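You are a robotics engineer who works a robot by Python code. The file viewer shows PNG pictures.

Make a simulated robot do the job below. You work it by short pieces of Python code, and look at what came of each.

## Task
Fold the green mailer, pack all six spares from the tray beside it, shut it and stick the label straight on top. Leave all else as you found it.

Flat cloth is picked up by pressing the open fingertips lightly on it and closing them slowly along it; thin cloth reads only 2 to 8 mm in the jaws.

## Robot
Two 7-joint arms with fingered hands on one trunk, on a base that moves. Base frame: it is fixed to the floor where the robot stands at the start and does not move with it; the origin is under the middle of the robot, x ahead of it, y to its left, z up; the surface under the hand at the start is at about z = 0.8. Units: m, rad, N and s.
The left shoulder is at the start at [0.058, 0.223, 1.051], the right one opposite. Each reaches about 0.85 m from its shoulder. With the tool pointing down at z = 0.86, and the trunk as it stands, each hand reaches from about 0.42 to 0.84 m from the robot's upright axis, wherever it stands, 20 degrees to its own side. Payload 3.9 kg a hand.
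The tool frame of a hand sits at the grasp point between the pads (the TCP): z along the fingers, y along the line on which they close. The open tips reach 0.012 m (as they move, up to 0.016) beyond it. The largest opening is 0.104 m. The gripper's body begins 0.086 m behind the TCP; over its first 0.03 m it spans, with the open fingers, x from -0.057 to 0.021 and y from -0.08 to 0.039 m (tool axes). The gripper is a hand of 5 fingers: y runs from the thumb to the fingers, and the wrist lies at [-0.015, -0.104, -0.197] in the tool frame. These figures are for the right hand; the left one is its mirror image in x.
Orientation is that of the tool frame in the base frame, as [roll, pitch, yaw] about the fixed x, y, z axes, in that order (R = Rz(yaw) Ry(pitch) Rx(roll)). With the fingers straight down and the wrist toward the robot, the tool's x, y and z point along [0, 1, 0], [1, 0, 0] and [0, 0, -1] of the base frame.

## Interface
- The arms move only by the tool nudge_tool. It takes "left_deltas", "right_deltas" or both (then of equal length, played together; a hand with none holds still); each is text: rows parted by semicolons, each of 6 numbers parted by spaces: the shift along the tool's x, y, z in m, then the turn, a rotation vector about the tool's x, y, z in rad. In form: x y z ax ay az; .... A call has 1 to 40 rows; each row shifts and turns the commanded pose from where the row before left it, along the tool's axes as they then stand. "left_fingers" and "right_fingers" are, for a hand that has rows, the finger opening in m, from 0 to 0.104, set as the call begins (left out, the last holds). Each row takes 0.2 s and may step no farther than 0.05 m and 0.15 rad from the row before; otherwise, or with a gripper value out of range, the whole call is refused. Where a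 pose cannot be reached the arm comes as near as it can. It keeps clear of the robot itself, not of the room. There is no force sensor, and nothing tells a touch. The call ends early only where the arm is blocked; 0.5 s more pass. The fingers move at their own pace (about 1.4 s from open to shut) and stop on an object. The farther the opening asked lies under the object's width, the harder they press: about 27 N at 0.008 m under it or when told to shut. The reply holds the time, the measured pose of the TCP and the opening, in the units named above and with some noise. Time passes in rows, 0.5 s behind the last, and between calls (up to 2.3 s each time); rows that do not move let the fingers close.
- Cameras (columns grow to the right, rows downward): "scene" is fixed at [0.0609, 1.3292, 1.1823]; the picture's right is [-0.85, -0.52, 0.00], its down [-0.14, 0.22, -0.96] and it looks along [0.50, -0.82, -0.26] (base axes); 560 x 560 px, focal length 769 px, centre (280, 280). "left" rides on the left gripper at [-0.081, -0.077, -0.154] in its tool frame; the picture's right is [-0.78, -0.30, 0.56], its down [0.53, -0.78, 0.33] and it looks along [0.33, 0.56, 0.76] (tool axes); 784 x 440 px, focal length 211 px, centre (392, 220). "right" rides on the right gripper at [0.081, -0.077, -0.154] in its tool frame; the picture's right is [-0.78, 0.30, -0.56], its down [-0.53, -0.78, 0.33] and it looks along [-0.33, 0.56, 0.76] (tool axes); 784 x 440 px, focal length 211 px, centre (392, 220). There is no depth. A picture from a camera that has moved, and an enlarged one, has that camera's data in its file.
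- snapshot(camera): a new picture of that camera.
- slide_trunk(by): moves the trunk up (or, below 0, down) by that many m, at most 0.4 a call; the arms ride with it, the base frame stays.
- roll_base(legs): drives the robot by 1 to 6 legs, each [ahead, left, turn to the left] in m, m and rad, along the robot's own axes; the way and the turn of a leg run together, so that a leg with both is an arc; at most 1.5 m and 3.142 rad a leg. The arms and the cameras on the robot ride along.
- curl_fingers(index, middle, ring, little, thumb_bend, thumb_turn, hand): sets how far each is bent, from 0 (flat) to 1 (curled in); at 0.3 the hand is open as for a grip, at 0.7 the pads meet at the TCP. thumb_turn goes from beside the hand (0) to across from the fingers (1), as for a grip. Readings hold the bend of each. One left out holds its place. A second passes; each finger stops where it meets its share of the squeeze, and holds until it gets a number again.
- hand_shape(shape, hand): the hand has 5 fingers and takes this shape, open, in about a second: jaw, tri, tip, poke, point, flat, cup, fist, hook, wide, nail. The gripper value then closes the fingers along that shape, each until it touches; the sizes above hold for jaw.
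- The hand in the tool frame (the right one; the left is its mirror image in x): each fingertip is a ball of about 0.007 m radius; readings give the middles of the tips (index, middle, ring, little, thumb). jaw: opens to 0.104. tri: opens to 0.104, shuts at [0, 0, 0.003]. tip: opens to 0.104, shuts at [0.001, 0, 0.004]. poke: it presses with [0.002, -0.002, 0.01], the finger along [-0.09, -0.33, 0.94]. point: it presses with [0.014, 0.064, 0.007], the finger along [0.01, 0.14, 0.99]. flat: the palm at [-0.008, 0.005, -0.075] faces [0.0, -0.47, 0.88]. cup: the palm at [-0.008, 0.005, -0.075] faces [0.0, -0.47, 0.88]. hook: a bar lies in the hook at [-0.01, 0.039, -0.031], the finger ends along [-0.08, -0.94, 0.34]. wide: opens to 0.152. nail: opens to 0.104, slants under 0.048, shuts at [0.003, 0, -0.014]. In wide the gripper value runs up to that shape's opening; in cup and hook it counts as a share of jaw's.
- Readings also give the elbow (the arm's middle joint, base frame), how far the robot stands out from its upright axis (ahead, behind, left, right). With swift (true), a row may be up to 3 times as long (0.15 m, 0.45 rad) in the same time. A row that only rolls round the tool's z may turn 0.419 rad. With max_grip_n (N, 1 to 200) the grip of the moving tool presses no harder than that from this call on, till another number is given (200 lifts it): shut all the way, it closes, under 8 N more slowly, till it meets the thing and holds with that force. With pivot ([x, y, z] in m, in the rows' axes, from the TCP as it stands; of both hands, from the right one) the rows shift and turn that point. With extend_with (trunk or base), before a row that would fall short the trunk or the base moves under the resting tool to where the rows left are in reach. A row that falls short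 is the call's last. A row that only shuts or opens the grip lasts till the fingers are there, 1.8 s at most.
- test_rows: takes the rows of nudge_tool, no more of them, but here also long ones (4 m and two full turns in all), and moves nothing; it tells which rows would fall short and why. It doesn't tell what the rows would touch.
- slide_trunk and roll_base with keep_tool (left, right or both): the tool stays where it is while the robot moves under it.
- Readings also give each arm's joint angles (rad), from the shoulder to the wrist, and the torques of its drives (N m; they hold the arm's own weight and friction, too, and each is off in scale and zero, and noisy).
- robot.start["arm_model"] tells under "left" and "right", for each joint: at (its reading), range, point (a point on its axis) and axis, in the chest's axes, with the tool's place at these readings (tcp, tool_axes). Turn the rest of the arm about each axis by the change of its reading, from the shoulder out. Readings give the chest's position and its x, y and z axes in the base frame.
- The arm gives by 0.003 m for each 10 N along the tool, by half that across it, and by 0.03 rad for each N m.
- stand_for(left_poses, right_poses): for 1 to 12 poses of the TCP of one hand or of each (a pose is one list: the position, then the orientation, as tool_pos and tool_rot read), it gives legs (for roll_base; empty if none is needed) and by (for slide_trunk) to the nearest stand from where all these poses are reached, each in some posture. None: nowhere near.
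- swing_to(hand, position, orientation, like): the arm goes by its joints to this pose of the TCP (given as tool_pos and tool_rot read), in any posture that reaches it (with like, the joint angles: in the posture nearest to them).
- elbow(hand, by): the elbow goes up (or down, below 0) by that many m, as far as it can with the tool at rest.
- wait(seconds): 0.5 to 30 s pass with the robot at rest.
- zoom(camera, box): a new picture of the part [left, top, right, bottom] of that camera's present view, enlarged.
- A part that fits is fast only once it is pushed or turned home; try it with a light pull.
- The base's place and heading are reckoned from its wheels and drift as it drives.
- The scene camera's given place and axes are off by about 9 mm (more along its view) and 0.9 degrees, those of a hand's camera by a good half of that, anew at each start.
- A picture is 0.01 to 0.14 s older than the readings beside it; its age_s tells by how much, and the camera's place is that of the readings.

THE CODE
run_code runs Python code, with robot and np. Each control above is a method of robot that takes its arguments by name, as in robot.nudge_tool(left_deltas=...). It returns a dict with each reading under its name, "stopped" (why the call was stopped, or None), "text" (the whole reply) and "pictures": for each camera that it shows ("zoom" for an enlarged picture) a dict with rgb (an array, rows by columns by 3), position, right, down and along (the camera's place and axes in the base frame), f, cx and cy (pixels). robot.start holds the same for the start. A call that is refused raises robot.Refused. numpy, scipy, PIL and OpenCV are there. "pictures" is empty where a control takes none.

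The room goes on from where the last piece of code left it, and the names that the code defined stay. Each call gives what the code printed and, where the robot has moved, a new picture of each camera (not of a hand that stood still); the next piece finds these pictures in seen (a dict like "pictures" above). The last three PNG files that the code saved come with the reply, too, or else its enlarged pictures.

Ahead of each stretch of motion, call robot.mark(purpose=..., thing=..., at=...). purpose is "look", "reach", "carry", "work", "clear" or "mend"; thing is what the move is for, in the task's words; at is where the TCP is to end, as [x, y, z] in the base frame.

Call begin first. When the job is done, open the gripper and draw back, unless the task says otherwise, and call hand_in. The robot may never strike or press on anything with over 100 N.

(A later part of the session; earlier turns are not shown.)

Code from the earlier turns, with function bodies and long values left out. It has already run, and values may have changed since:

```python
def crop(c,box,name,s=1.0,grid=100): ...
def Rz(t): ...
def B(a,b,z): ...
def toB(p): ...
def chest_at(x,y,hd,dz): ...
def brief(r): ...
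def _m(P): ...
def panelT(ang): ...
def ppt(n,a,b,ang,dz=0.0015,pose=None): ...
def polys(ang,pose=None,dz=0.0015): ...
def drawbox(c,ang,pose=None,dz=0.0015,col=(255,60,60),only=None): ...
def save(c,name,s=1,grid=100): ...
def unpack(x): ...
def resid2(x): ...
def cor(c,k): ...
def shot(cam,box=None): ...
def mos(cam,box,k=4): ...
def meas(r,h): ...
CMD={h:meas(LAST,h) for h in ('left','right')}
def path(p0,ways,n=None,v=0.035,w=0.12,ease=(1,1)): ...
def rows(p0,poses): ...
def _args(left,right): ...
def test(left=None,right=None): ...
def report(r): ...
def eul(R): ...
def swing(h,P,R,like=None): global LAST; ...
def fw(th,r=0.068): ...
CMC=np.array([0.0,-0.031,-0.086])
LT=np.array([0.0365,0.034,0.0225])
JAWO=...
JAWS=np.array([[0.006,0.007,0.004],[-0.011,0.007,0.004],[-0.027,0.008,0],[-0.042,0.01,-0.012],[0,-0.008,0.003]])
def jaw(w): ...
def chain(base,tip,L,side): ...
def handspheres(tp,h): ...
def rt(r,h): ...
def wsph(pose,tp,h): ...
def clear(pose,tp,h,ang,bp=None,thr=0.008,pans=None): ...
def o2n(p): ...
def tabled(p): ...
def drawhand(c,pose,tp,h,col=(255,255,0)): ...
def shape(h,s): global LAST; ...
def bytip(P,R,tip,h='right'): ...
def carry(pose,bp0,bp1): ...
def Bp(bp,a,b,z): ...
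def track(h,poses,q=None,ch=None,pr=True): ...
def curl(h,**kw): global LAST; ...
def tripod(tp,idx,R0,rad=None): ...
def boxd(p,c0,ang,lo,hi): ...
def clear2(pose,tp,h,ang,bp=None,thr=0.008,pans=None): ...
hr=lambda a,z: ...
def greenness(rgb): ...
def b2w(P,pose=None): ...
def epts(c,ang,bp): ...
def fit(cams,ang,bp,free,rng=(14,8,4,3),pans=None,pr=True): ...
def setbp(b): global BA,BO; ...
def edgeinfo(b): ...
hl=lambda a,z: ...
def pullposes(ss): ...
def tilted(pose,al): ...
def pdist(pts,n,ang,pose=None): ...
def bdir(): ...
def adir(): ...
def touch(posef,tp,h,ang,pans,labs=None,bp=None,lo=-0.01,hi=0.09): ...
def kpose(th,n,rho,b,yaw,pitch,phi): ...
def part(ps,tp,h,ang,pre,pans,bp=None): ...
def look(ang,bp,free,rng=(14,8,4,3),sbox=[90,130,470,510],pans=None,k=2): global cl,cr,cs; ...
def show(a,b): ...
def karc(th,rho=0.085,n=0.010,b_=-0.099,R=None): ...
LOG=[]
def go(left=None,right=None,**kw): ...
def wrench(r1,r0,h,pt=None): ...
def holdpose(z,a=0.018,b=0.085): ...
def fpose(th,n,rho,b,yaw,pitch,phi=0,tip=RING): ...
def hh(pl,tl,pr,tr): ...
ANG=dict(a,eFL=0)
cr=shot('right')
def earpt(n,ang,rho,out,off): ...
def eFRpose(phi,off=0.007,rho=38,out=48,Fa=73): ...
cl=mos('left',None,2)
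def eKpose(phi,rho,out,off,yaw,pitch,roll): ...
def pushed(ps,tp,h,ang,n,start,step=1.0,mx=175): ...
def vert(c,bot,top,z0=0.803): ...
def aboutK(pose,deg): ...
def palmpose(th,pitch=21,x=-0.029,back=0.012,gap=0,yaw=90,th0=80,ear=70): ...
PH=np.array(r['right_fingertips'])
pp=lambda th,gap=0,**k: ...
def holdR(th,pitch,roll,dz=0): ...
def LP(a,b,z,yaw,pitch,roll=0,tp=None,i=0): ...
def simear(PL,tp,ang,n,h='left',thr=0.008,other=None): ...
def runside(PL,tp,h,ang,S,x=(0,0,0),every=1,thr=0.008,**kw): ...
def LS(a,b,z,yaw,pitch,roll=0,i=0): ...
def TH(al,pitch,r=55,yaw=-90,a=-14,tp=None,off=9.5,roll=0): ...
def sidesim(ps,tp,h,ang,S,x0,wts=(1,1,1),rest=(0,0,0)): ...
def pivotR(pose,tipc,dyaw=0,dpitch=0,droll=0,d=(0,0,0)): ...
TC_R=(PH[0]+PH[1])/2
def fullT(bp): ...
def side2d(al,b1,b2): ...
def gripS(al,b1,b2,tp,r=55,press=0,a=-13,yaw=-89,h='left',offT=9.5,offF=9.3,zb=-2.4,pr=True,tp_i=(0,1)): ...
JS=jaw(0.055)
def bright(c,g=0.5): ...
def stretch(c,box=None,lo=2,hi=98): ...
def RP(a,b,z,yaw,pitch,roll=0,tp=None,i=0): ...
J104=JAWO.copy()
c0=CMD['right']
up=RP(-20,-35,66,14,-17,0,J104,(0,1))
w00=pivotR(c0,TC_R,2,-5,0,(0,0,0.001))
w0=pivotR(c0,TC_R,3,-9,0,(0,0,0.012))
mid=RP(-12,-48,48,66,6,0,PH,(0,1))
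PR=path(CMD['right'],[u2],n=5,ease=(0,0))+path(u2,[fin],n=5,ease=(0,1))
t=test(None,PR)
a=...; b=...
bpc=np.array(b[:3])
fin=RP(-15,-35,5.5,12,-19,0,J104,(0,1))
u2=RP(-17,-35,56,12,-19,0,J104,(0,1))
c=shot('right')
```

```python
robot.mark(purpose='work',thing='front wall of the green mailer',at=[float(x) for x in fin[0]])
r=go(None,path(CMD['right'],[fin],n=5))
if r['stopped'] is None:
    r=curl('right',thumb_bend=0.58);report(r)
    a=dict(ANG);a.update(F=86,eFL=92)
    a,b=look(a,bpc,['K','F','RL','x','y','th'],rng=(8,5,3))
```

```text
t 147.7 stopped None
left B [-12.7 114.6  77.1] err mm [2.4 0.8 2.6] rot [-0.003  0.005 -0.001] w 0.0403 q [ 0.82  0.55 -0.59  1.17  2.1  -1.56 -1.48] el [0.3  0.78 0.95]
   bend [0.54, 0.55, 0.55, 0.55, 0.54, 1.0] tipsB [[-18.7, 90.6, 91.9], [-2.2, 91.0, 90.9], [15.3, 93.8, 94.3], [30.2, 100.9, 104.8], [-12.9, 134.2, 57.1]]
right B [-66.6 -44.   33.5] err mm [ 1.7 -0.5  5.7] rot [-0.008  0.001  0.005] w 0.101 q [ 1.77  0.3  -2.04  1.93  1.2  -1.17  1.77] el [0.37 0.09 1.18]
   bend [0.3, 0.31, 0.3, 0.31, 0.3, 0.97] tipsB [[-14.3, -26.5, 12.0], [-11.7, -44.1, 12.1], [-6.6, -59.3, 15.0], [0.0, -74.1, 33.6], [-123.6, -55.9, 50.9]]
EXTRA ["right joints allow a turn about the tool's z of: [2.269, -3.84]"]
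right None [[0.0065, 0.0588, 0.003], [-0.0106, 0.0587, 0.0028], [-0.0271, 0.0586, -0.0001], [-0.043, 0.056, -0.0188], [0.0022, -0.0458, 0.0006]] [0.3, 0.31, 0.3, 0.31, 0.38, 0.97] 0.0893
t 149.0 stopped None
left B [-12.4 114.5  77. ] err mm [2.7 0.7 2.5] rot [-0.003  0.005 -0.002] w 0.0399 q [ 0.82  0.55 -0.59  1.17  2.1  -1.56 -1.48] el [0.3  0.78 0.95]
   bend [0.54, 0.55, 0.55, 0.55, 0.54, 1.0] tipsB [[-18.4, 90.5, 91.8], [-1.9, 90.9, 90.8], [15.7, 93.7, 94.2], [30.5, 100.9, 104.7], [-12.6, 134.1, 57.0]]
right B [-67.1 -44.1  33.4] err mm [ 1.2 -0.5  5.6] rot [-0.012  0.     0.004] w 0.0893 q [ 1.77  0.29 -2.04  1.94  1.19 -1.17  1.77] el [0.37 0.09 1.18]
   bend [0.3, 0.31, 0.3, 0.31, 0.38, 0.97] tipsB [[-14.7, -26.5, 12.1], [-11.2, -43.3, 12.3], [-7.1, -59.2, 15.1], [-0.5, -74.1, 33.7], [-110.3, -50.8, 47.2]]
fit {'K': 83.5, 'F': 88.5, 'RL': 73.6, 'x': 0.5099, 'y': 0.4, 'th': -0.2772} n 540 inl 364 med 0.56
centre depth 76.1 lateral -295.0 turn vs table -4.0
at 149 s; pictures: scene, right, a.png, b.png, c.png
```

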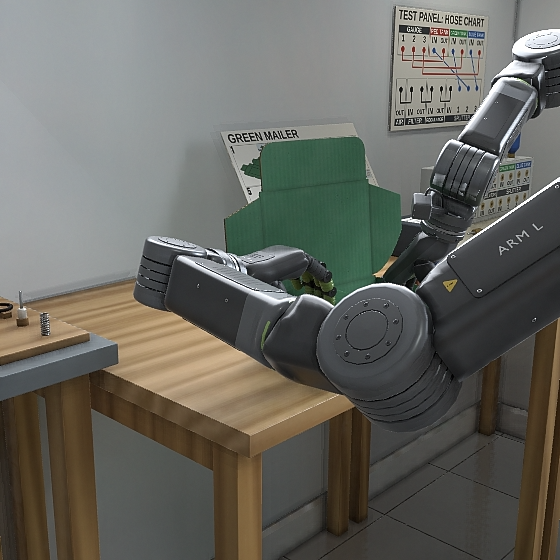

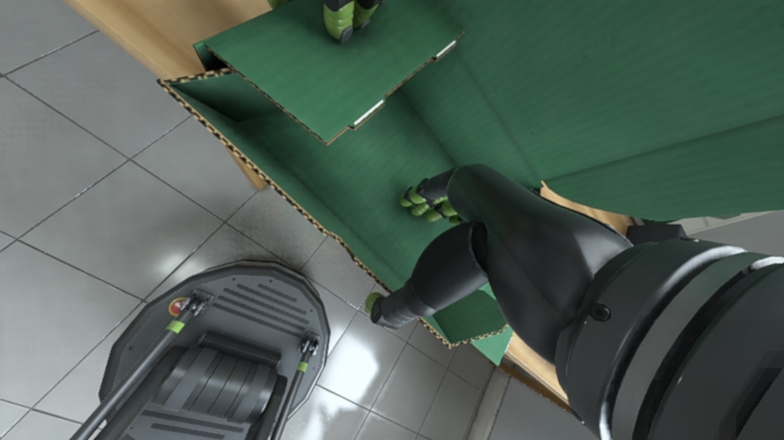

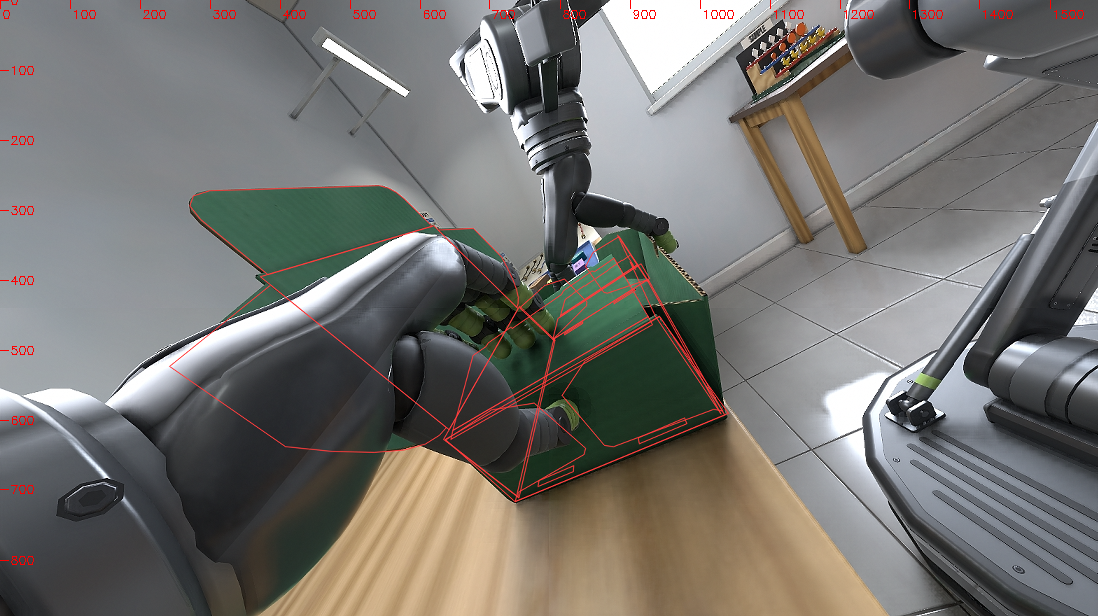

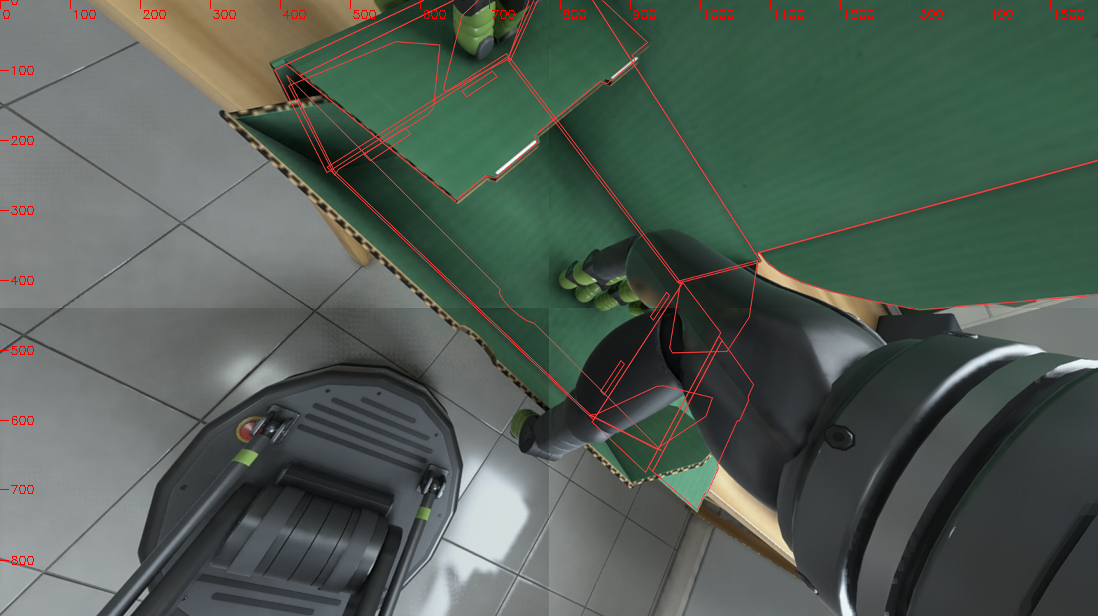

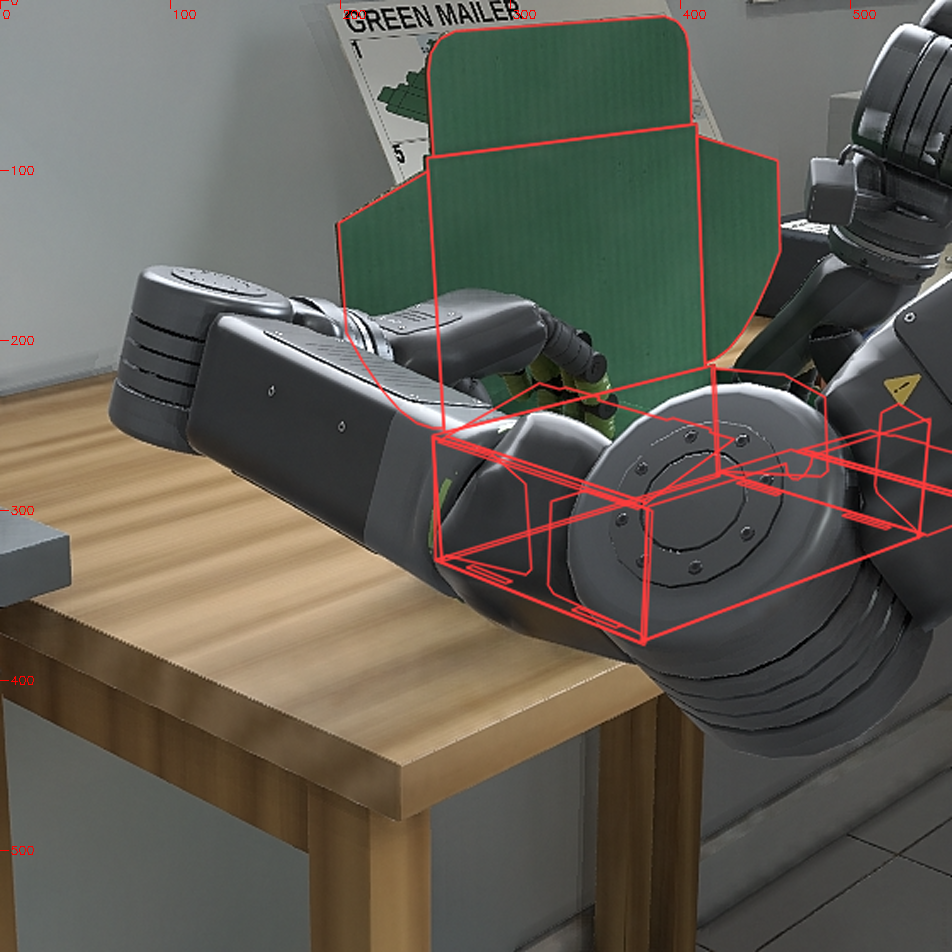

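```python
r=robot.wait(seconds=1.5);LAST=r;report(r)
```

```text
t 150.5 stopped None
left B [-11.9 113.6  77.2] err mm [ 3.2 -0.2  2.7] rot [-0.001  0.004 -0.   ] w 0.0406 q [ 0.82  0.55 -0.6   1.17  2.1  -1.56 -1.48] el [0.3  0.78 0.95]
   bend [0.54, 0.55, 0.55, 0.55, 0.54, 1.0] tipsB [[-17.9, 89.5, 92.0], [-1.4, 90.0, 91.0], [16.1, 92.7, 94.4], [31.0, 99.8, 104.8], [-12.1, 133.2, 57.3]]
right B [-68.7 -43.3  33.3] err mm [-0.4  0.3  5.5] rot [-0.008 -0.002  0.003] w 0.0815 q [ 1.77  0.29 -2.04  1.94  1.19 -1.17  1.77] el [0.37 0.09 1.18]
   bend [0.3, 0.3, 0.3, 0.31, 0.37, 0.97] tipsB [[-16.4, -25.7, 11.7], [-12.9, -42.5, 12.0], [-8.7, -58.4, 14.8], [-2.0, -73.2, 33.4], [-104.2, -47.7, 48.1]]
at 151 s; pictures: scene, right
```

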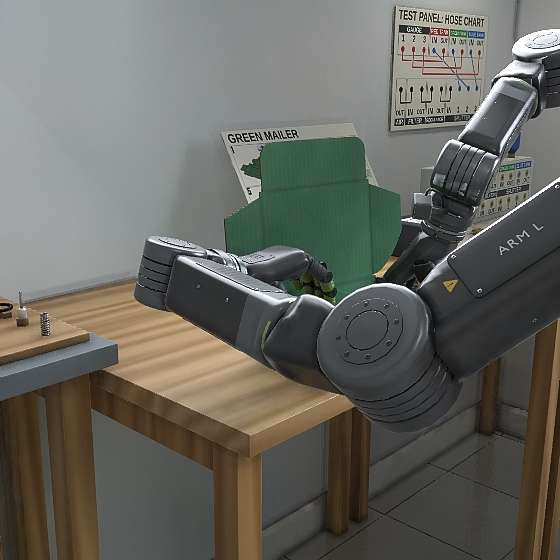

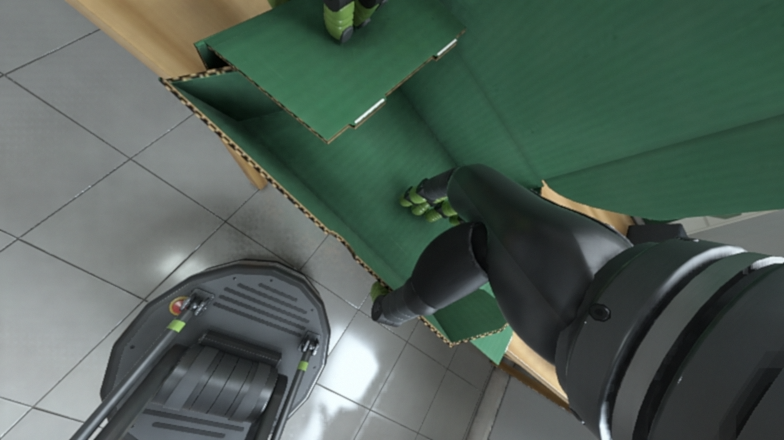

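```python
c=shot('left',[390,115,530,215]);save(bright(c,0.7),'a.png',1.5,50)
c=shot('right',[330,240,460,340]);save(bright(c,0.7),'b.png',1.5,50)
for L in LOG[-2:]: print(L['time'],L['right_joint torques'])
print(r['right_joint torques'],r['right_fingertips'])
```

```text
145.2 [15.69, 0.27, 7.02, -0.64, -0.34, -0.04, -0.04]
147.7 [12.96, -0.74, 3.92, 0.55, -0.03, 0.0, 0.02]
[13.46, -0.07, 4.31, -0.81, -0.37, -0.05, -0.02] [[0.0065, 0.0588, 0.003], [-0.0106, 0.0587, 0.0028], [-0.0271, 0.0586, -0.0001], [-0.043, 0.056, -0.0188], [0.0029, -0.0385, -0.0027]]
at 151 s; pictures: a.png, b.png
```

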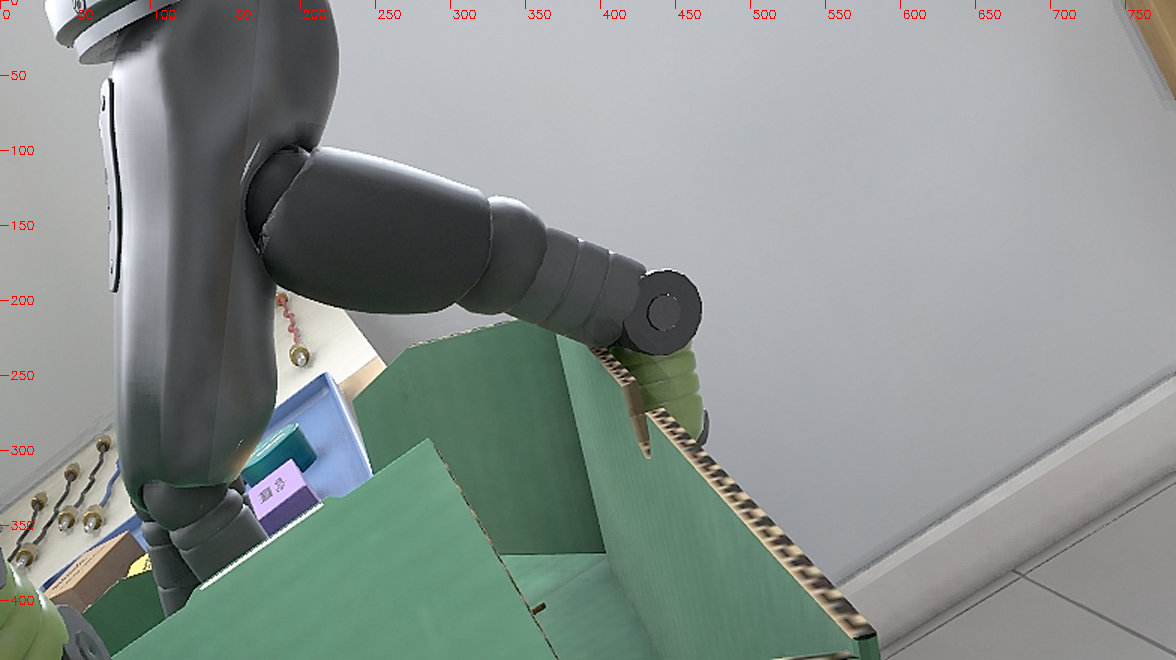

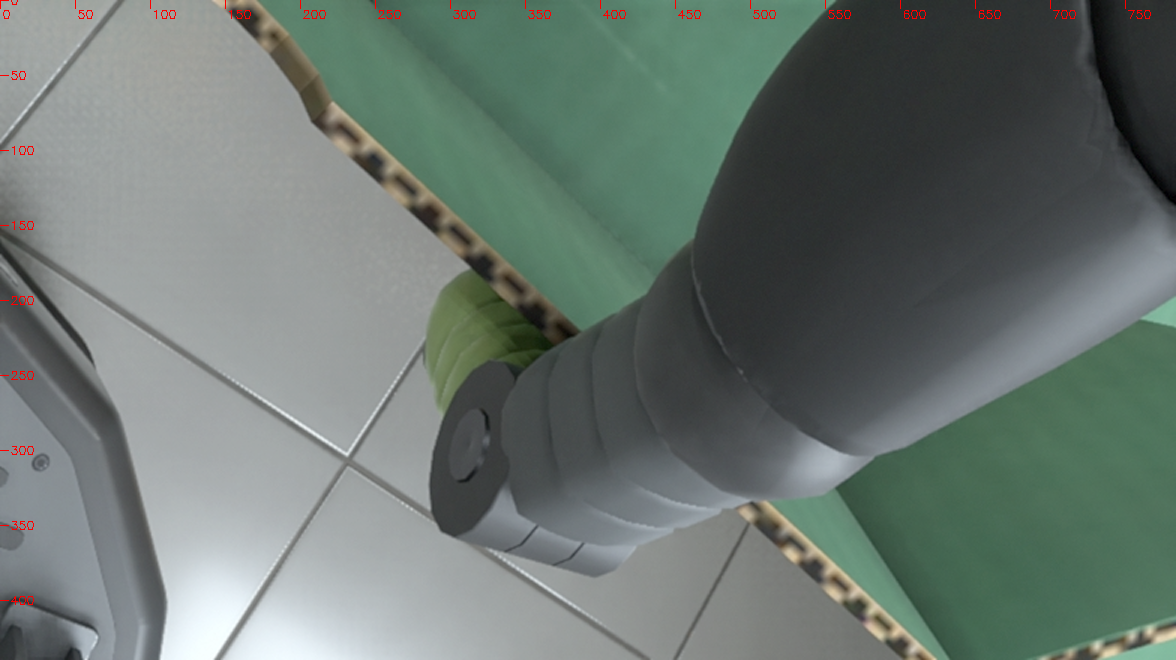

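```python
report(LAST)
a,b=look(ANG,bpc,['x','y','th','F','K','RL','eFR'])
print(a,b)
```

```text
t 150.5 stopped None
left B [-11.9 113.6  77.2] err mm [ 3.2 -0.2  2.7] rot [-0.001  0.004 -0.   ] w 0.0406 q [ 0.82  0.55 -0.6   1.17  2.1  -1.56 -1.48] el [0.3  0.78 0.95]
   bend [0.54, 0.55, 0.55, 0.55, 0.54, 1.0] tipsB [[-17.9, 89.5, 92.0], [-1.4, 90.0, 91.0], [16.1, 92.7, 94.4], [31.0, 99.8, 104.8], [-12.1, 133.2, 57.3]]
right B [-68.7 -43.3  33.3] err mm [-0.4  0.3  5.5] rot [-0.008 -0.002  0.003] w 0.0815 q [ 1.77  0.29 -2.04  1.94  1.19 -1.17  1.77] el [0.37 0.09 1.18]
   bend [0.3, 0.3, 0.3, 0.31, 0.37, 0.97] tipsB [[-16.4, -25.7, 11.7], [-12.9, -42.5, 12.0], [-8.7, -58.4, 14.8], [-2.0, -73.2, 33.4], [-104.2, -47.7, 48.1]]
fit {'x': 0.5108, 'y': 0.3997, 'th': -0.2753, 'F': 69.0, 'K': 83.7, 'RL': 73.1, 'eFR': 50.2} n 627 inl 363 med 0.77
centre depth 77.0 lateral -295.2 turn vs table -3.9
{'K': np.float64(83.71528303438012), 'WR': 11, 'L': 1, 'T': np.float64(0.11630386238499771), 'F': np.float64(69.03757991575453), 'eFL': 113, 'eFR': np.float64(50.15963154045733), 'eKR': 70, 'eKL': 90, 'SL': 89, 'RL': np.float64(73.09695765962121), 'IL': 2} [ 0.5108  0.3997 -0.2753]
at 151 s; pictures: a.png, b.png, c.png
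```

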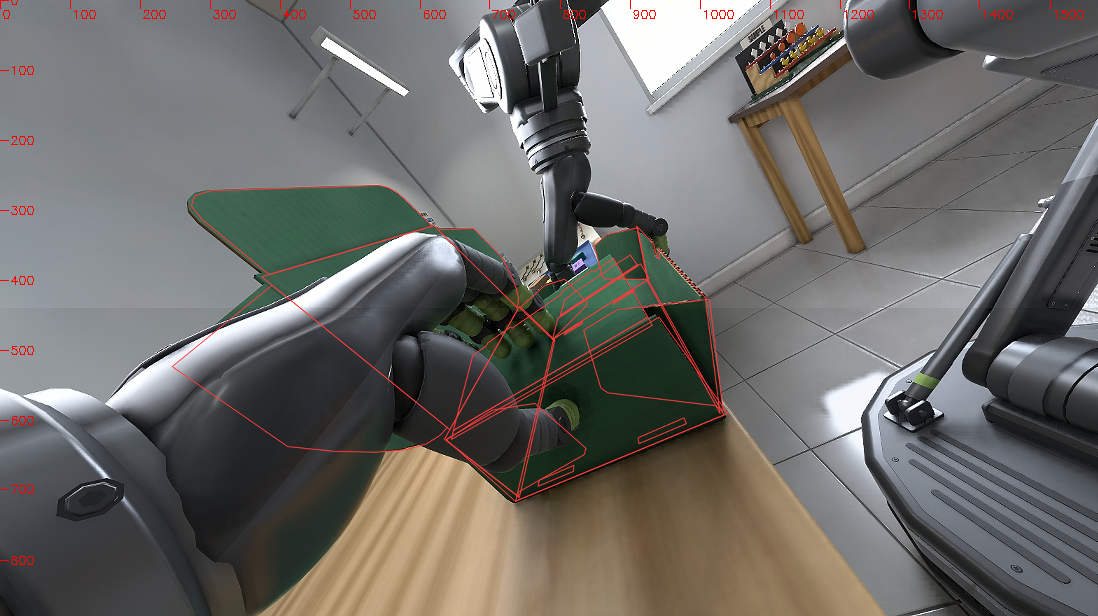

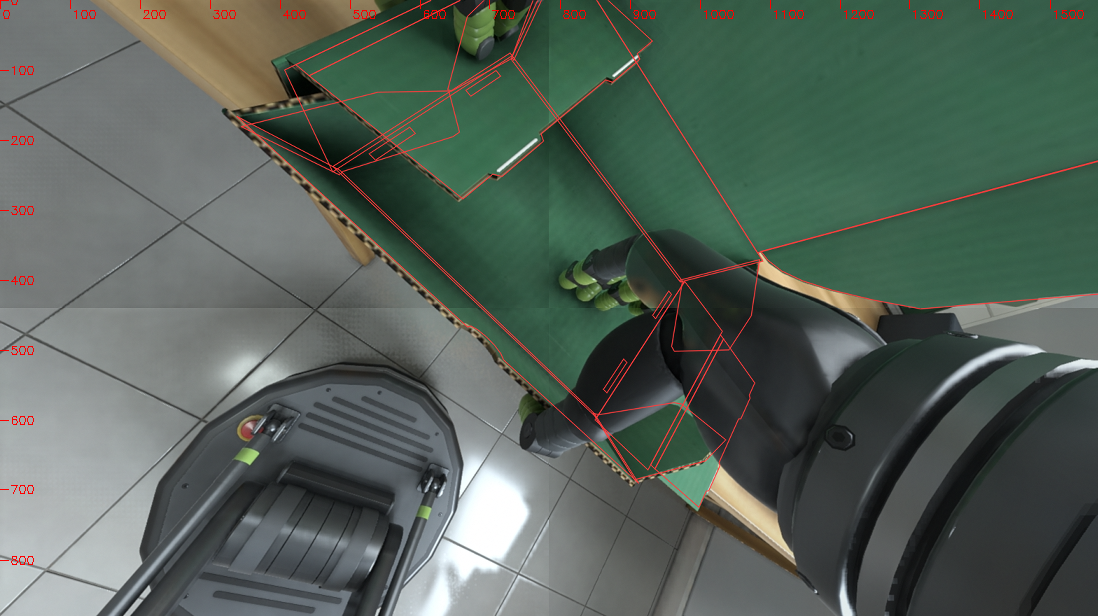

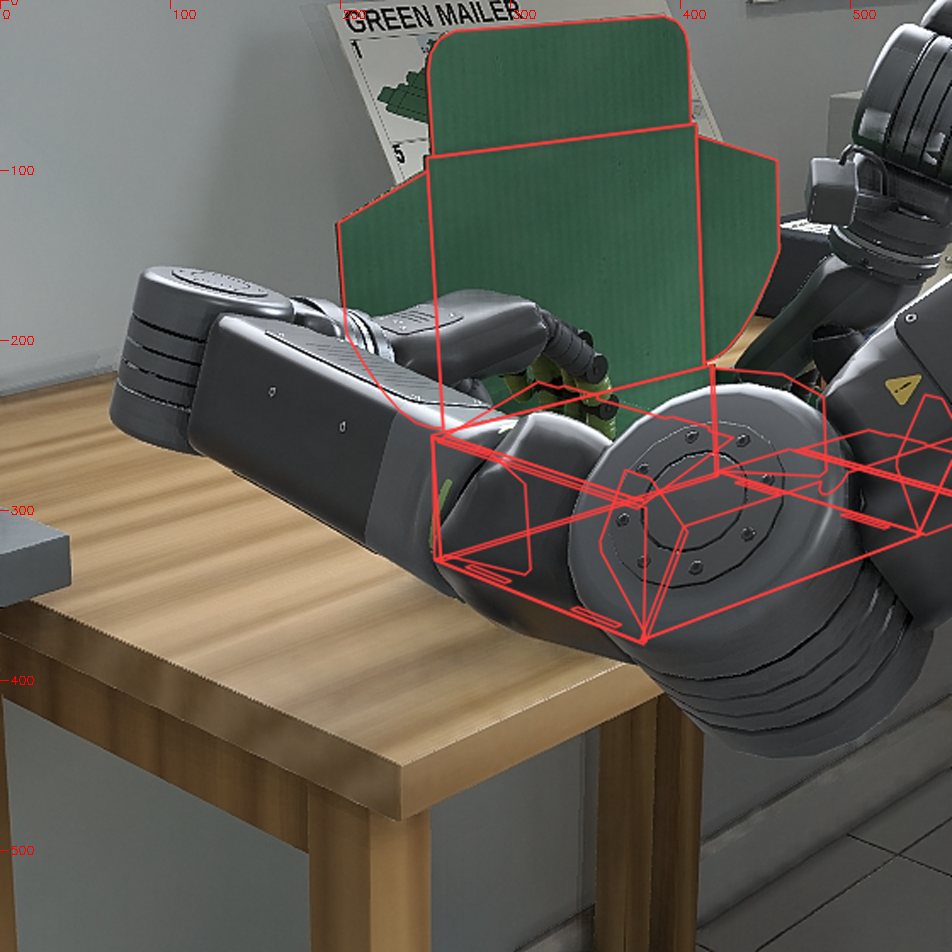

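```python
ANG.update(a);bpc=np.array(b);setbp(bpc)
tr=np.array(LAST['right_fingertips']);print(tr)
pm=meas(LAST,'right')
tipc=tr[[0,1]].mean(0)
for dp in (0,-5,-7,-9,-11):
    ps=pivotR(pm,tipc,dpitch=dp)
    t=toB(ps[0]+tr@ps[1].T)*1000
    print(dp,t.round(0).tolist(),clear2(ps,tr,'right',ANG,thr=0.015))
    track('right',[ps])
save(crop(cl,[820,260,1060,460],'x.png',4) or cl,'y.png',0.5) if False else None
c=shot('left',[400,120,540,240]);save(bright(c,1.5),'a.png',1)
c=shot('right',[300,200,480,380]);save(bright(c,1.5),'b.png',1)
```

```text
[[ 0.0065  0.0588  0.003 ]
 [-0.0106  0.0587  0.0028]
 [-0.0271  0.0586 -0.0001]
 [-0.043   0.056  -0.0188]
 [ 0.0029 -0.0385 -0.0027]]
(tp, h)
0 [[-18.0, -26.0, 12.0], [-14.0, -43.0, 12.0], [-10.0, -59.0, 15.0], [-3.0, -74.0, 33.0], [-105.0, -48.0, 48.0]] ['base:index3+ 1.2', 'F:thumb3- -3.0', 'table:index3 3.9']
right ik err 0.0000 margin 0.59 q [ 1.7   0.32 -1.96  1.93  1.16 -1.24  1.74] elbow [0.37 0.08 1.16] wrist [0.39 0.36 1.05]
-5 [[-18.0, -26.0, 12.0], [-14.0, -43.0, 12.0], [-10.0, -59.0, 15.0], [-2.0, -74.0, 33.0], [-102.0, -47.0, 56.0]] ['base:index3+ 1.2', 'F:thumb3- -7.8', 'table:index3 3.9']
right ik err 0.0000 margin 0.62 q [ 1.7   0.32 -1.94  1.86  1.29 -1.23  1.63] elbow [0.37 0.08 1.17] wrist [0.42 0.36 1.06]
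-7 [[-18.0, -26.0, 12.0], [-14.0, -43.0, 12.0], [-10.0, -59.0, 15.0], [-1.0, -73.0, 33.0], [-100.0, -47.0, 59.0]] ['base:index3+ 1.2', 'F:thumb3+ -8.4', 'table:index3 3.9']
right ik err 0.0000 margin 0.63 q [ 1.7   0.32 -1.94  1.83  1.34 -1.22  1.58] elbow [0.37 0.08 1.17] wrist [0.42 0.36 1.06]
-9 [[-18.0, -26.0, 12.0], [-14.0, -43.0, 12.0], [-10.0, -59.0, 15.0], [-0.0, -73.0, 33.0], [-99.0, -47.0, 62.0]] ['base:index3+ 1.2', 'F:thumb3+ -8.0', 'table:index3 3.9']
right ik err 0.0000 margin 0.64 q [ 1.71  0.32 -1.93  1.8   1.39 -1.22  1.54] elbow [0.37 0.08 1.17] wrist [0.43 0.36 1.06]
-11 [[-18.0, -26.0, 12.0], [-14.0, -43.0, 12.0], [-9.0, -59.0, 15.0], [1.0, -73.0, 32.0], [-97.0, -46.0, 65.0]] ['base:index3+ 1.2', 'F:thumb3+ -6.1', 'table:index3 3.9']
right ik err 0.0000 margin 0.64 q [ 1.71  0.31 -1.93  1.77  1.44 -1.22  1.5 ] elbow [0.37 0.08 1.17] wrist [0.44 0.36 1.07]
at 151 s; pictures: a.png, b.png
```

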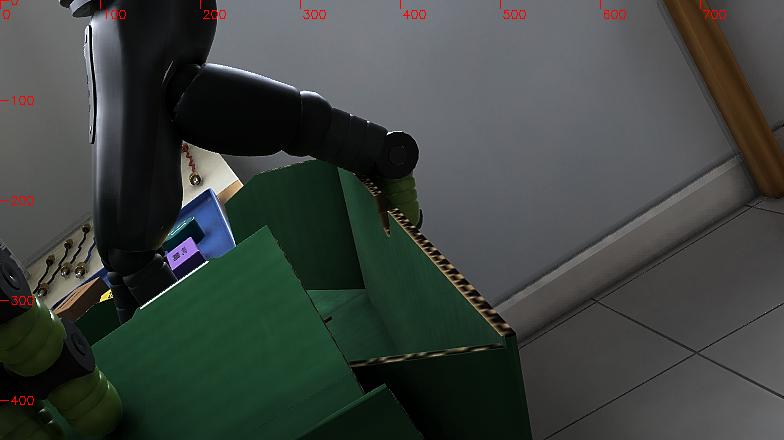

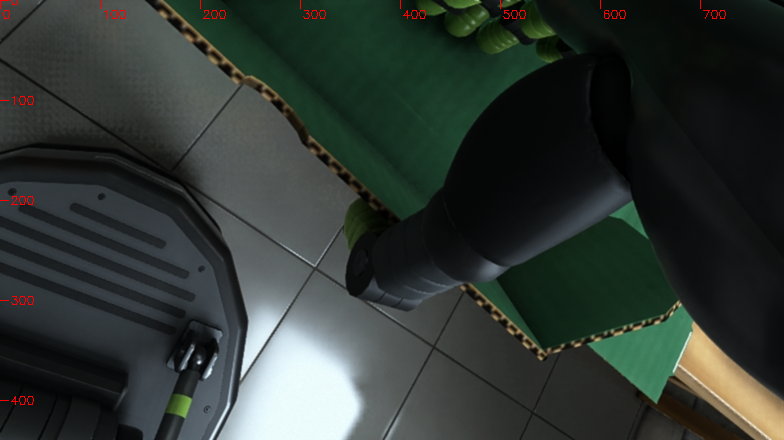

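```python
print(np.array(LAST['left_fingertips']),JAWO,JAWS,JS,J104)
for r in LOG[-6:]: print(r['time'],r['right_bend'],r['right_fingertips'][4])
for dp in (-7,-9,-11,-13,-15,-17):
    ps=pivotR(pm,tipc,dpitch=dp)
    for ty in (-0.035,-0.03,-0.025,-0.02):
        t2=tr.copy();t2[4]=[0.001,ty,0.005]
        t=toB(ps[0]+t2@ps[1].T)*1000
        # wall angle at which the thumb just touches
        aa=dict(ANG);p,rad,l=wsph(ps,t2,'right');k=np.array([x.startswith('thumb3') for x in l]);k[np.where(k)[0][:-2]]=False
        for x in np.arange(55,120,0.5):
            aa['F']=x;d,s=pdist(p[k],'F',aa)
            if (d-rad[k]-0.0012).min()>0 and (s<0).all(): break
        J=toB(ps[0]+chain(CMC,t2[4],LT,-1)@ps[1].T)*1000 if isinstance(chain(CMC,t2[4],LT,-1),np.ndarray) else toB(ps[0]+np.array(chain(CMC,t2[4],LT,-1))@ps[1].T)*1000
        print(dp,ty,'tip',t[4].round(0),'IP',J[2].round(0),'F',x,'thumb2 clr',part(ps,t2,'right',aa,'thumb2',['F']),'thumb3',part(ps,t2,'right',aa,'thumb3',['F']))
```

```text
[[-0.0063  0.0279  0.0036]
 [ 0.0102  0.0271  0.0043]
 [ 0.0278  0.0273  0.0001]
 [ 0.0428  0.0285 -0.0123]
 [ 0.0001 -0.0278  0.0031]] [[ 0.0059  0.0578  0.0029]
 [-0.0113  0.0586  0.0041]
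 [-0.0281  0.0594  0.0002]
 [-0.0428  0.0568 -0.0192]
 [ 0.0005 -0.0593  0.0016]] [[ 0.006  0.007  0.004]
 [-0.011  0.007  0.004]
 [-0.027  0.008  0.   ]
 [-0.042  0.01  -0.012]
 [ 0.    -0.008  0.003]] [[ 0.0059  0.0339  0.0034]
 [-0.0112  0.0343  0.0041]
 [-0.0276  0.0352  0.0001]
 [-0.0424  0.0348 -0.0158]
 [ 0.0003 -0.0351  0.0023]] [[ 0.0059  0.0578  0.0029]
 [-0.0113  0.0586  0.0041]
 [-0.0281  0.0594  0.0002]
 [-0.0428  0.0568 -0.0192]
 [ 0.0005 -0.0593  0.0016]]
134.0 [0.44, 0.45, 0.42, 0.36, 0.33, 0.14] [0.0406, 0.0579, -0.0466]
135.3 [0.44, 0.43, 0.42, 0.36, 0.33, 0.14] [0.0406, 0.0579, -0.0466]
140.8 [0.44, 0.44, 0.42, 0.36, 0.33, 0.14] [0.0406, 0.0579, -0.0466]
143.9 [0.0, 0.0, 0.0, 0.0, 0.7, 0.0] [0.0406, 0.0579, -0.0466]
145.2 [0.0, 0.0, 0.0, 0.0, 0.7, 0.0] [0.0406, 0.0579, -0.0466]
147.7 [0.3, 0.31, 0.3, 0.31, 0.3, 0.97] [0.0, -0.0607, 0.002]
-7 -0.035 tip [-100.  -49.   50.] IP [-95. -48.  72.] F 78.0 thumb2 clr [-6.4] thumb3 [-5.4]
-7 -0.03 tip [-96. -48.  48.] IP [-92. -48.  70.] F 81.5 thumb2 clr [-6.1] thumb3 [-4.9]
-7 -0.025 tip [-91. -47.  46.] IP [-89. -47.  68.] F 86.0 thumb2 clr [-5.5] thumb3 [-2.9]
-7 -0.02 tip [-87. -46.  44.] IP [-85. -46.  66.] F 91.0 thumb2 clr [-4.0] thumb3 [-1.1]
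-9 -0.035 tip [-99. -49.  53.] IP [-93. -48.  75.] F 80.0 thumb2 clr [-4.6] thumb3 [-4.4]
-9 -0.03 tip [-94. -48.  51.] IP [-90. -47.  73.] F 83.5 thumb2 clr [-5.3] thumb3 [-4.3]
-9 -0.025 tip [-90. -47.  49.] IP [-87. -46.  71.] F 88.0 thumb2 clr [-4.4] thumb3 [-2.6]
-9 -0.02 tip [-86. -46.  46.] IP [-83. -46.  69.] F 92.5 thumb2 clr [-3.4] thumb3 [-1.2]
-11 -0.035 tip [-97. -48.  56.] IP [-91. -47.  78.] F 82.0 thumb2 clr [-2.6] thumb3 [-3.6]
-11 -0.03 tip [-93. -48.  54.] IP [-88. -47.  76.] F 85.5 thumb2 clr [-3.9] thumb3 [-3.1]
-11 -0.025 tip [-89. -47.  51.] IP [-85. -46.  73.] F 89.5 thumb2 clr [-3.7] thumb3 [-2.7]
-11 -0.02 tip [-85. -46.  49.] IP [-81. -45.  71.] F 94.0 thumb2 clr [-3.0] thumb3 [-1.2]
-13 -0.035 tip [-96. -48.  59.] IP [-89. -47.  80.] F 83.5 thumb2 clr [-0.6] thumb3 [-2.8]
-13 -0.03 tip [-92. -47.  57.] IP [-86. -46.  78.] F 87.0 thumb2 clr [-2.4] thumb3 [-3.0]
-13 -0.025 tip [-87. -46.  54.] IP [-82. -46.  76.] F 91.0 thumb2 clr [-3.1] thumb3 [-2.1]
-13 -0.02 tip [-83. -46.  51.] IP [-79. -45.  73.] F 95.5 thumb2 clr [-2.2] thumb3 [-1.2]
-15 -0.035 tip [-94. -48.  62.] IP [-86. -46.  83.] F 85.5 thumb2 clr [1.6] thumb3 [-1.9]
-15 -0.03 tip [-90. -47.  59.] IP [-84. -46.  81.] F 89.0 thumb2 clr [-0.4] thumb3 [-1.6]
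-15 -0.025 tip [-86. -46.  56.] IP [-80. -45.  78.] F 92.5 thumb2 clr [-1.9] thumb3 [-1.9]
-15 -0.02 tip [-82. -45.  54.] IP [-77. -44.  75.] F 96.5 thumb2 clr [-2.4] thumb3 [-1.4]
-17 -0.035 tip [-92. -47.  65.] IP [-84. -46.  85.] F 87.5 thumb2 clr [3.8] thumb3 [-0.4]
-17 -0.03 tip [-88. -47.  62.] IP [-81. -45.  83.] F 90.5 thumb2 clr [1.5] thumb3 [-1.4]
-17 -0.025 tip [-84. -46.  59.] IP [-78. -45.  80.] F 94.0 thumb2 clr [-0.3] thumb3 [-1.3]
-17 -0.02 tip [-80. -45.  56.] IP [-74. -44.  78.] F 98.0 thumb2 clr [-1.3] thumb3 [-1.0]
at 151 s; pictures: none, as the robot has not moved
```

```python
P0=CMD['right']
cw=pm[0]+pm[1]@tipc-np.array([0,0,0.0075])
tc2=pm[1].T@(cw-pm[0])
fin2=pivotR(P0,tc2,dpitch=-14)
PR=path(P0,[pivotR(P0,tc2,dpitch=-7),fin2],n=7)
test(None,PR)
print(clear2(fin2,tr,'right',{**ANG,'F':87},thr=0.02), hh(CMD['left'],np.array(LAST['left_fingertips'])*[-1,1,1],fin2,tr))
```

```text
every row is in reach
right fingertips at the last pose, as now bent (base frame): [[0.488, 0.378, 0.806], [0.487, 0.361, 0.806], [0.488, 0.345, 0.808], [0.495, 0.329, 0.825], [0.41, 0.381, 0.863]]
['base:index3+ -5.0', 'F:thumb3- 1.3', 'table:index3 -2.3'] middle1-camera 80
at 151 s; pictures: scene
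```

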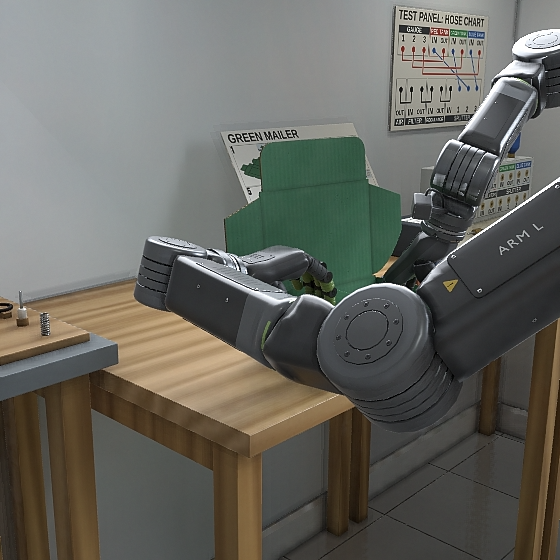

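```python
robot.mark(purpose='work',thing='front wall of the green mailer',at=fin2[0].round(3).tolist())
curl('right',thumb_bend=0.51)
r=go(None,PR);report(r)
a,b=look({**ANG,'F':85,'eFL':92,'eFR':55},bpc,['x','y','th','F','K','RL','eFR','eFL'])
```

```text
right None [[0.0065, 0.0588, 0.003], [-0.0106, 0.0587, 0.0028], [-0.0271, 0.0586, -0.0001], [-0.043, 0.056, -0.0188], [0.0041, -0.0293, -0.0016]] [0.3, 0.3, 0.3, 0.31, 0.49, 0.98] 0.0725
t 153.3 stopped None
left B [-12.8 112.8  76.9] err mm [ 3.  -0.3  2.4] rot [-0.001  0.005 -0.002] w 0.0408 q [ 0.82  0.55 -0.6   1.17  2.1  -1.56 -1.48] el [0.3  0.78 0.95]
   bend [0.54, 0.55, 0.55, 0.55, 0.54, 1.0] tipsB [[-18.8, 88.8, 91.7], [-1.2, 89.3, 90.7], [15.2, 91.9, 94.1], [30.1, 99.0, 104.5], [-12.9, 132.4, 57.0]]
right B [-61.6 -41.7  43.1] err mm [-0.6  0.6  3. ] rot [-0.018 -0.001  0.001] w 0.0728 q [ 1.73  0.3  -1.96  1.72  1.52 -1.19  1.44] el [0.37 0.09 1.18]
   bend [0.3, 0.31, 0.3, 0.31, 0.5, 0.98] tipsB [[-15.6, -25.5, 9.4], [-12.4, -43.2, 9.9], [-7.3, -58.1, 12.2], [3.5, -72.1, 29.5], [-85.6, -43.1, 60.2]]
EXTRA ["right joints allow a turn about the tool's z of: [1.92, -2.618]"]
t 153.3 stopped None
left B [-12.8 112.8  76.9] err mm [ 3.  -0.3  2.4] rot [-0.001  0.005 -0.002] w 0.0408 q [ 0.82  0.55 -0.6   1.17  2.1  -1.56 -1.48] el [0.3  0.78 0.95]
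   bend [0.54, 0.55, 0.55, 0.55, 0.54, 1.0] tipsB [[-18.8, 88.8, 91.7], [-1.2, 89.3, 90.7], [15.2, 91.9, 94.1], [30.1, 99.0, 104.5], [-12.9, 132.4, 57.0]]
right B [-61.6 -41.7  43.1] err mm [-0.6  0.6  3. ] rot [-0.018 -0.001  0.001] w 0.0728 q [ 1.73  0.3  -1.96  1.72  1.52 -1.19  1.44] el [0.37 0.09 1.18]
   bend [0.3, 0.31, 0.3, 0.31, 0.5, 0.98] tipsB [[-15.6, -25.5, 9.4], [-12.4, -43.2, 9.9], [-7.3, -58.1, 12.2], [3.5, -72.1, 29.5], [-85.6, -43.1, 60.2]]
fit {'x': 0.5097, 'y': 0.4004, 'th': -0.2747, 'F': 90.9, 'K': 83.5, 'RL': 73.0, 'eFR': 53.0, 'eFL': 87.4} n 653 inl 405 med 0.76
centre depth 75.8 lateral -294.8 turn vs table -3.9
at 153 s; pictures: scene, right, a.png, b.png, c.png
```

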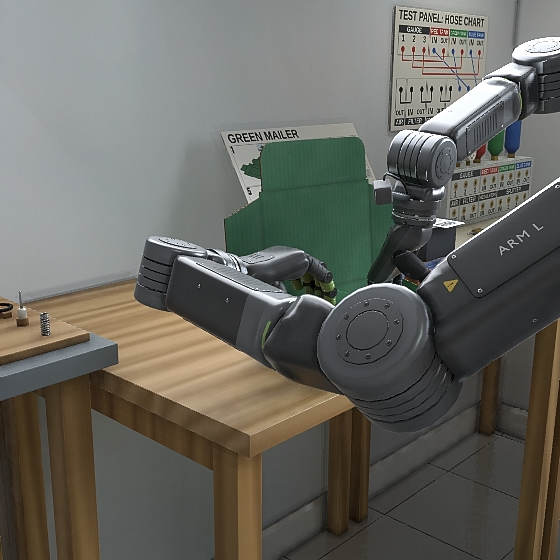

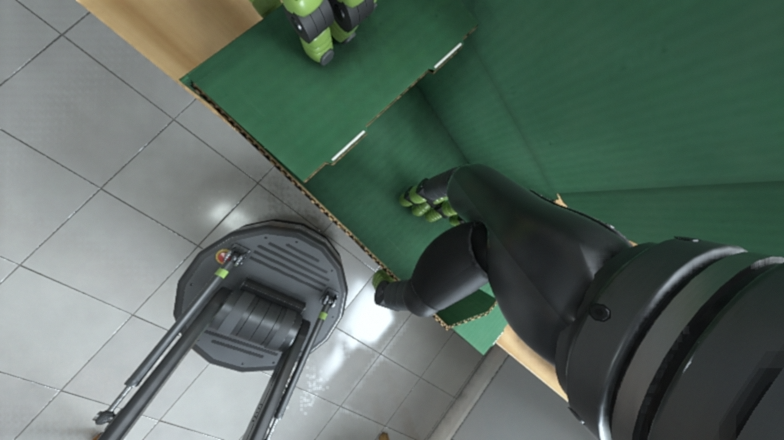

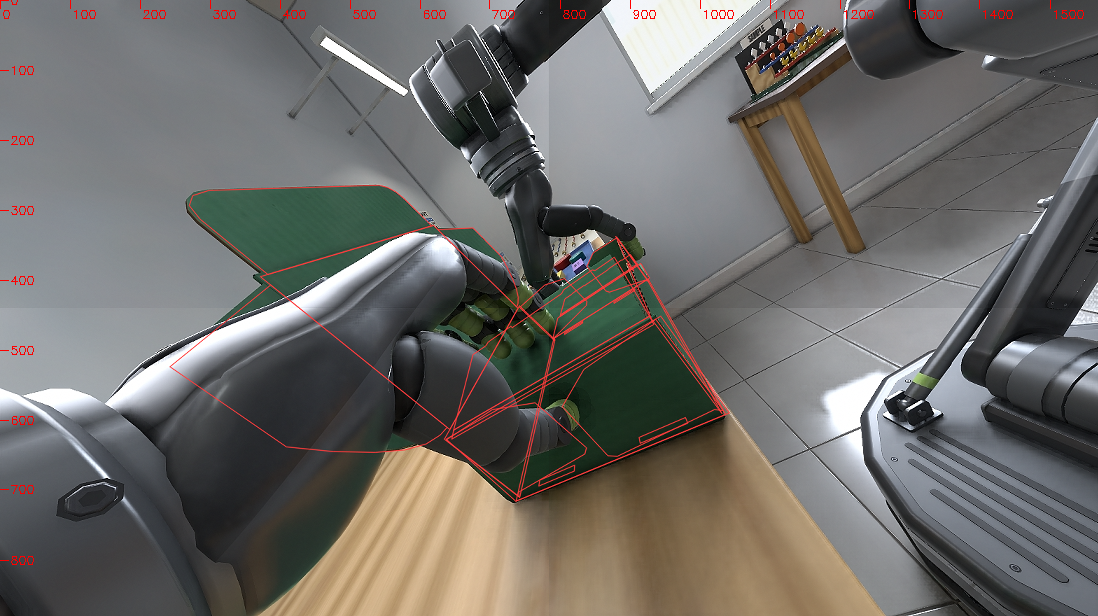

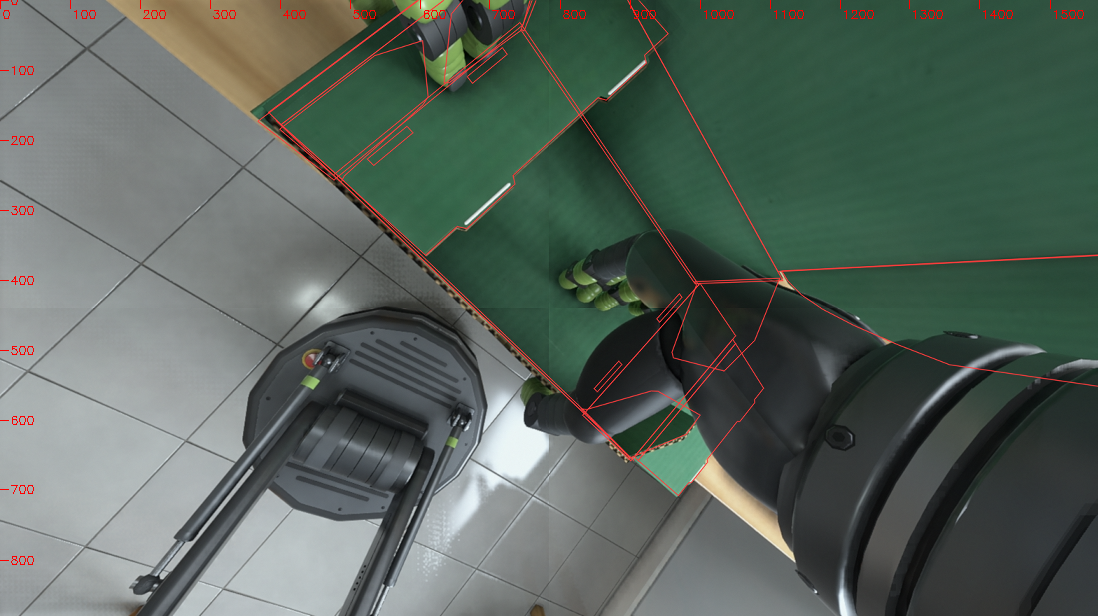

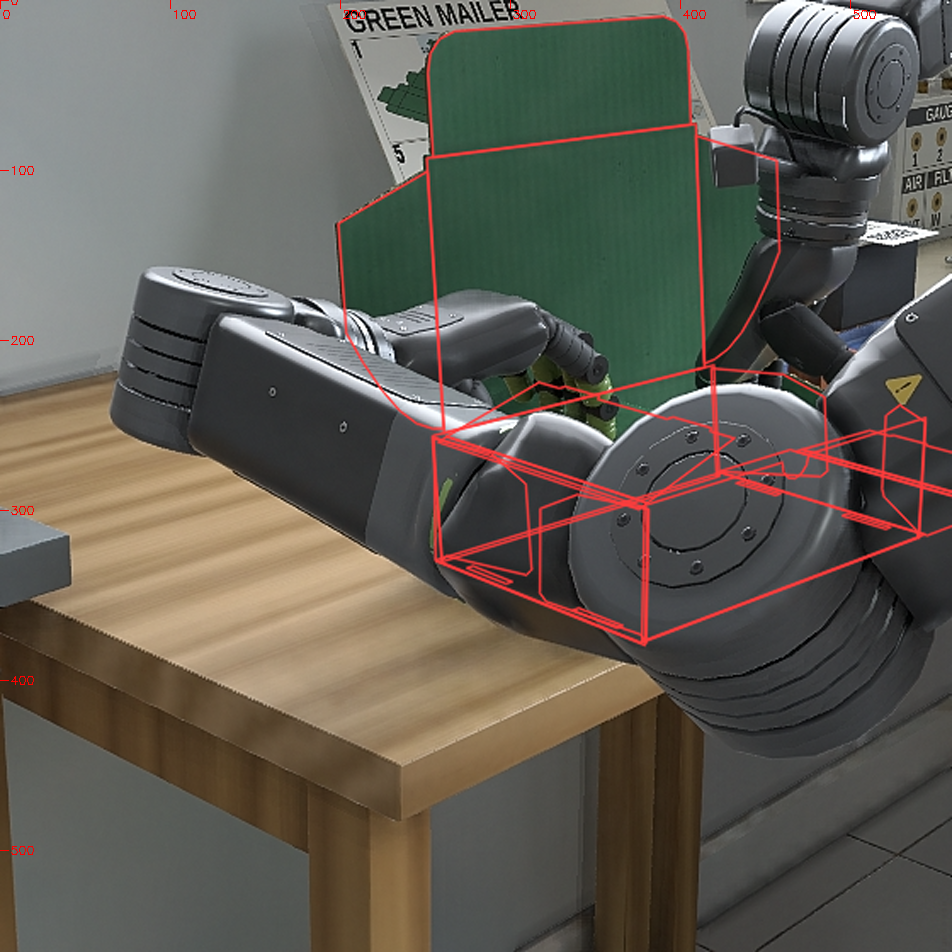

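```python
ANG.update(a);bpc=np.array(b);setbp(bpc)
c=shot('right',[160,0,500,220]);save(bright(c,2.0),'a.png',1.4)
c=shot('right',[165,50,265,140]);save(bright(c,2.0),'b.png',1)
c=shot('left',[420,140,540,260]);save(bright(c,2.0),'c.png',1)
print((toB(c['position'])*1000).round(),(toB(cr['position'])*1000).round())
```

```text
[-87. 253. 143.] [-68.  38. 212.]
at 153 s; pictures: a.png, b.png, c.png
```

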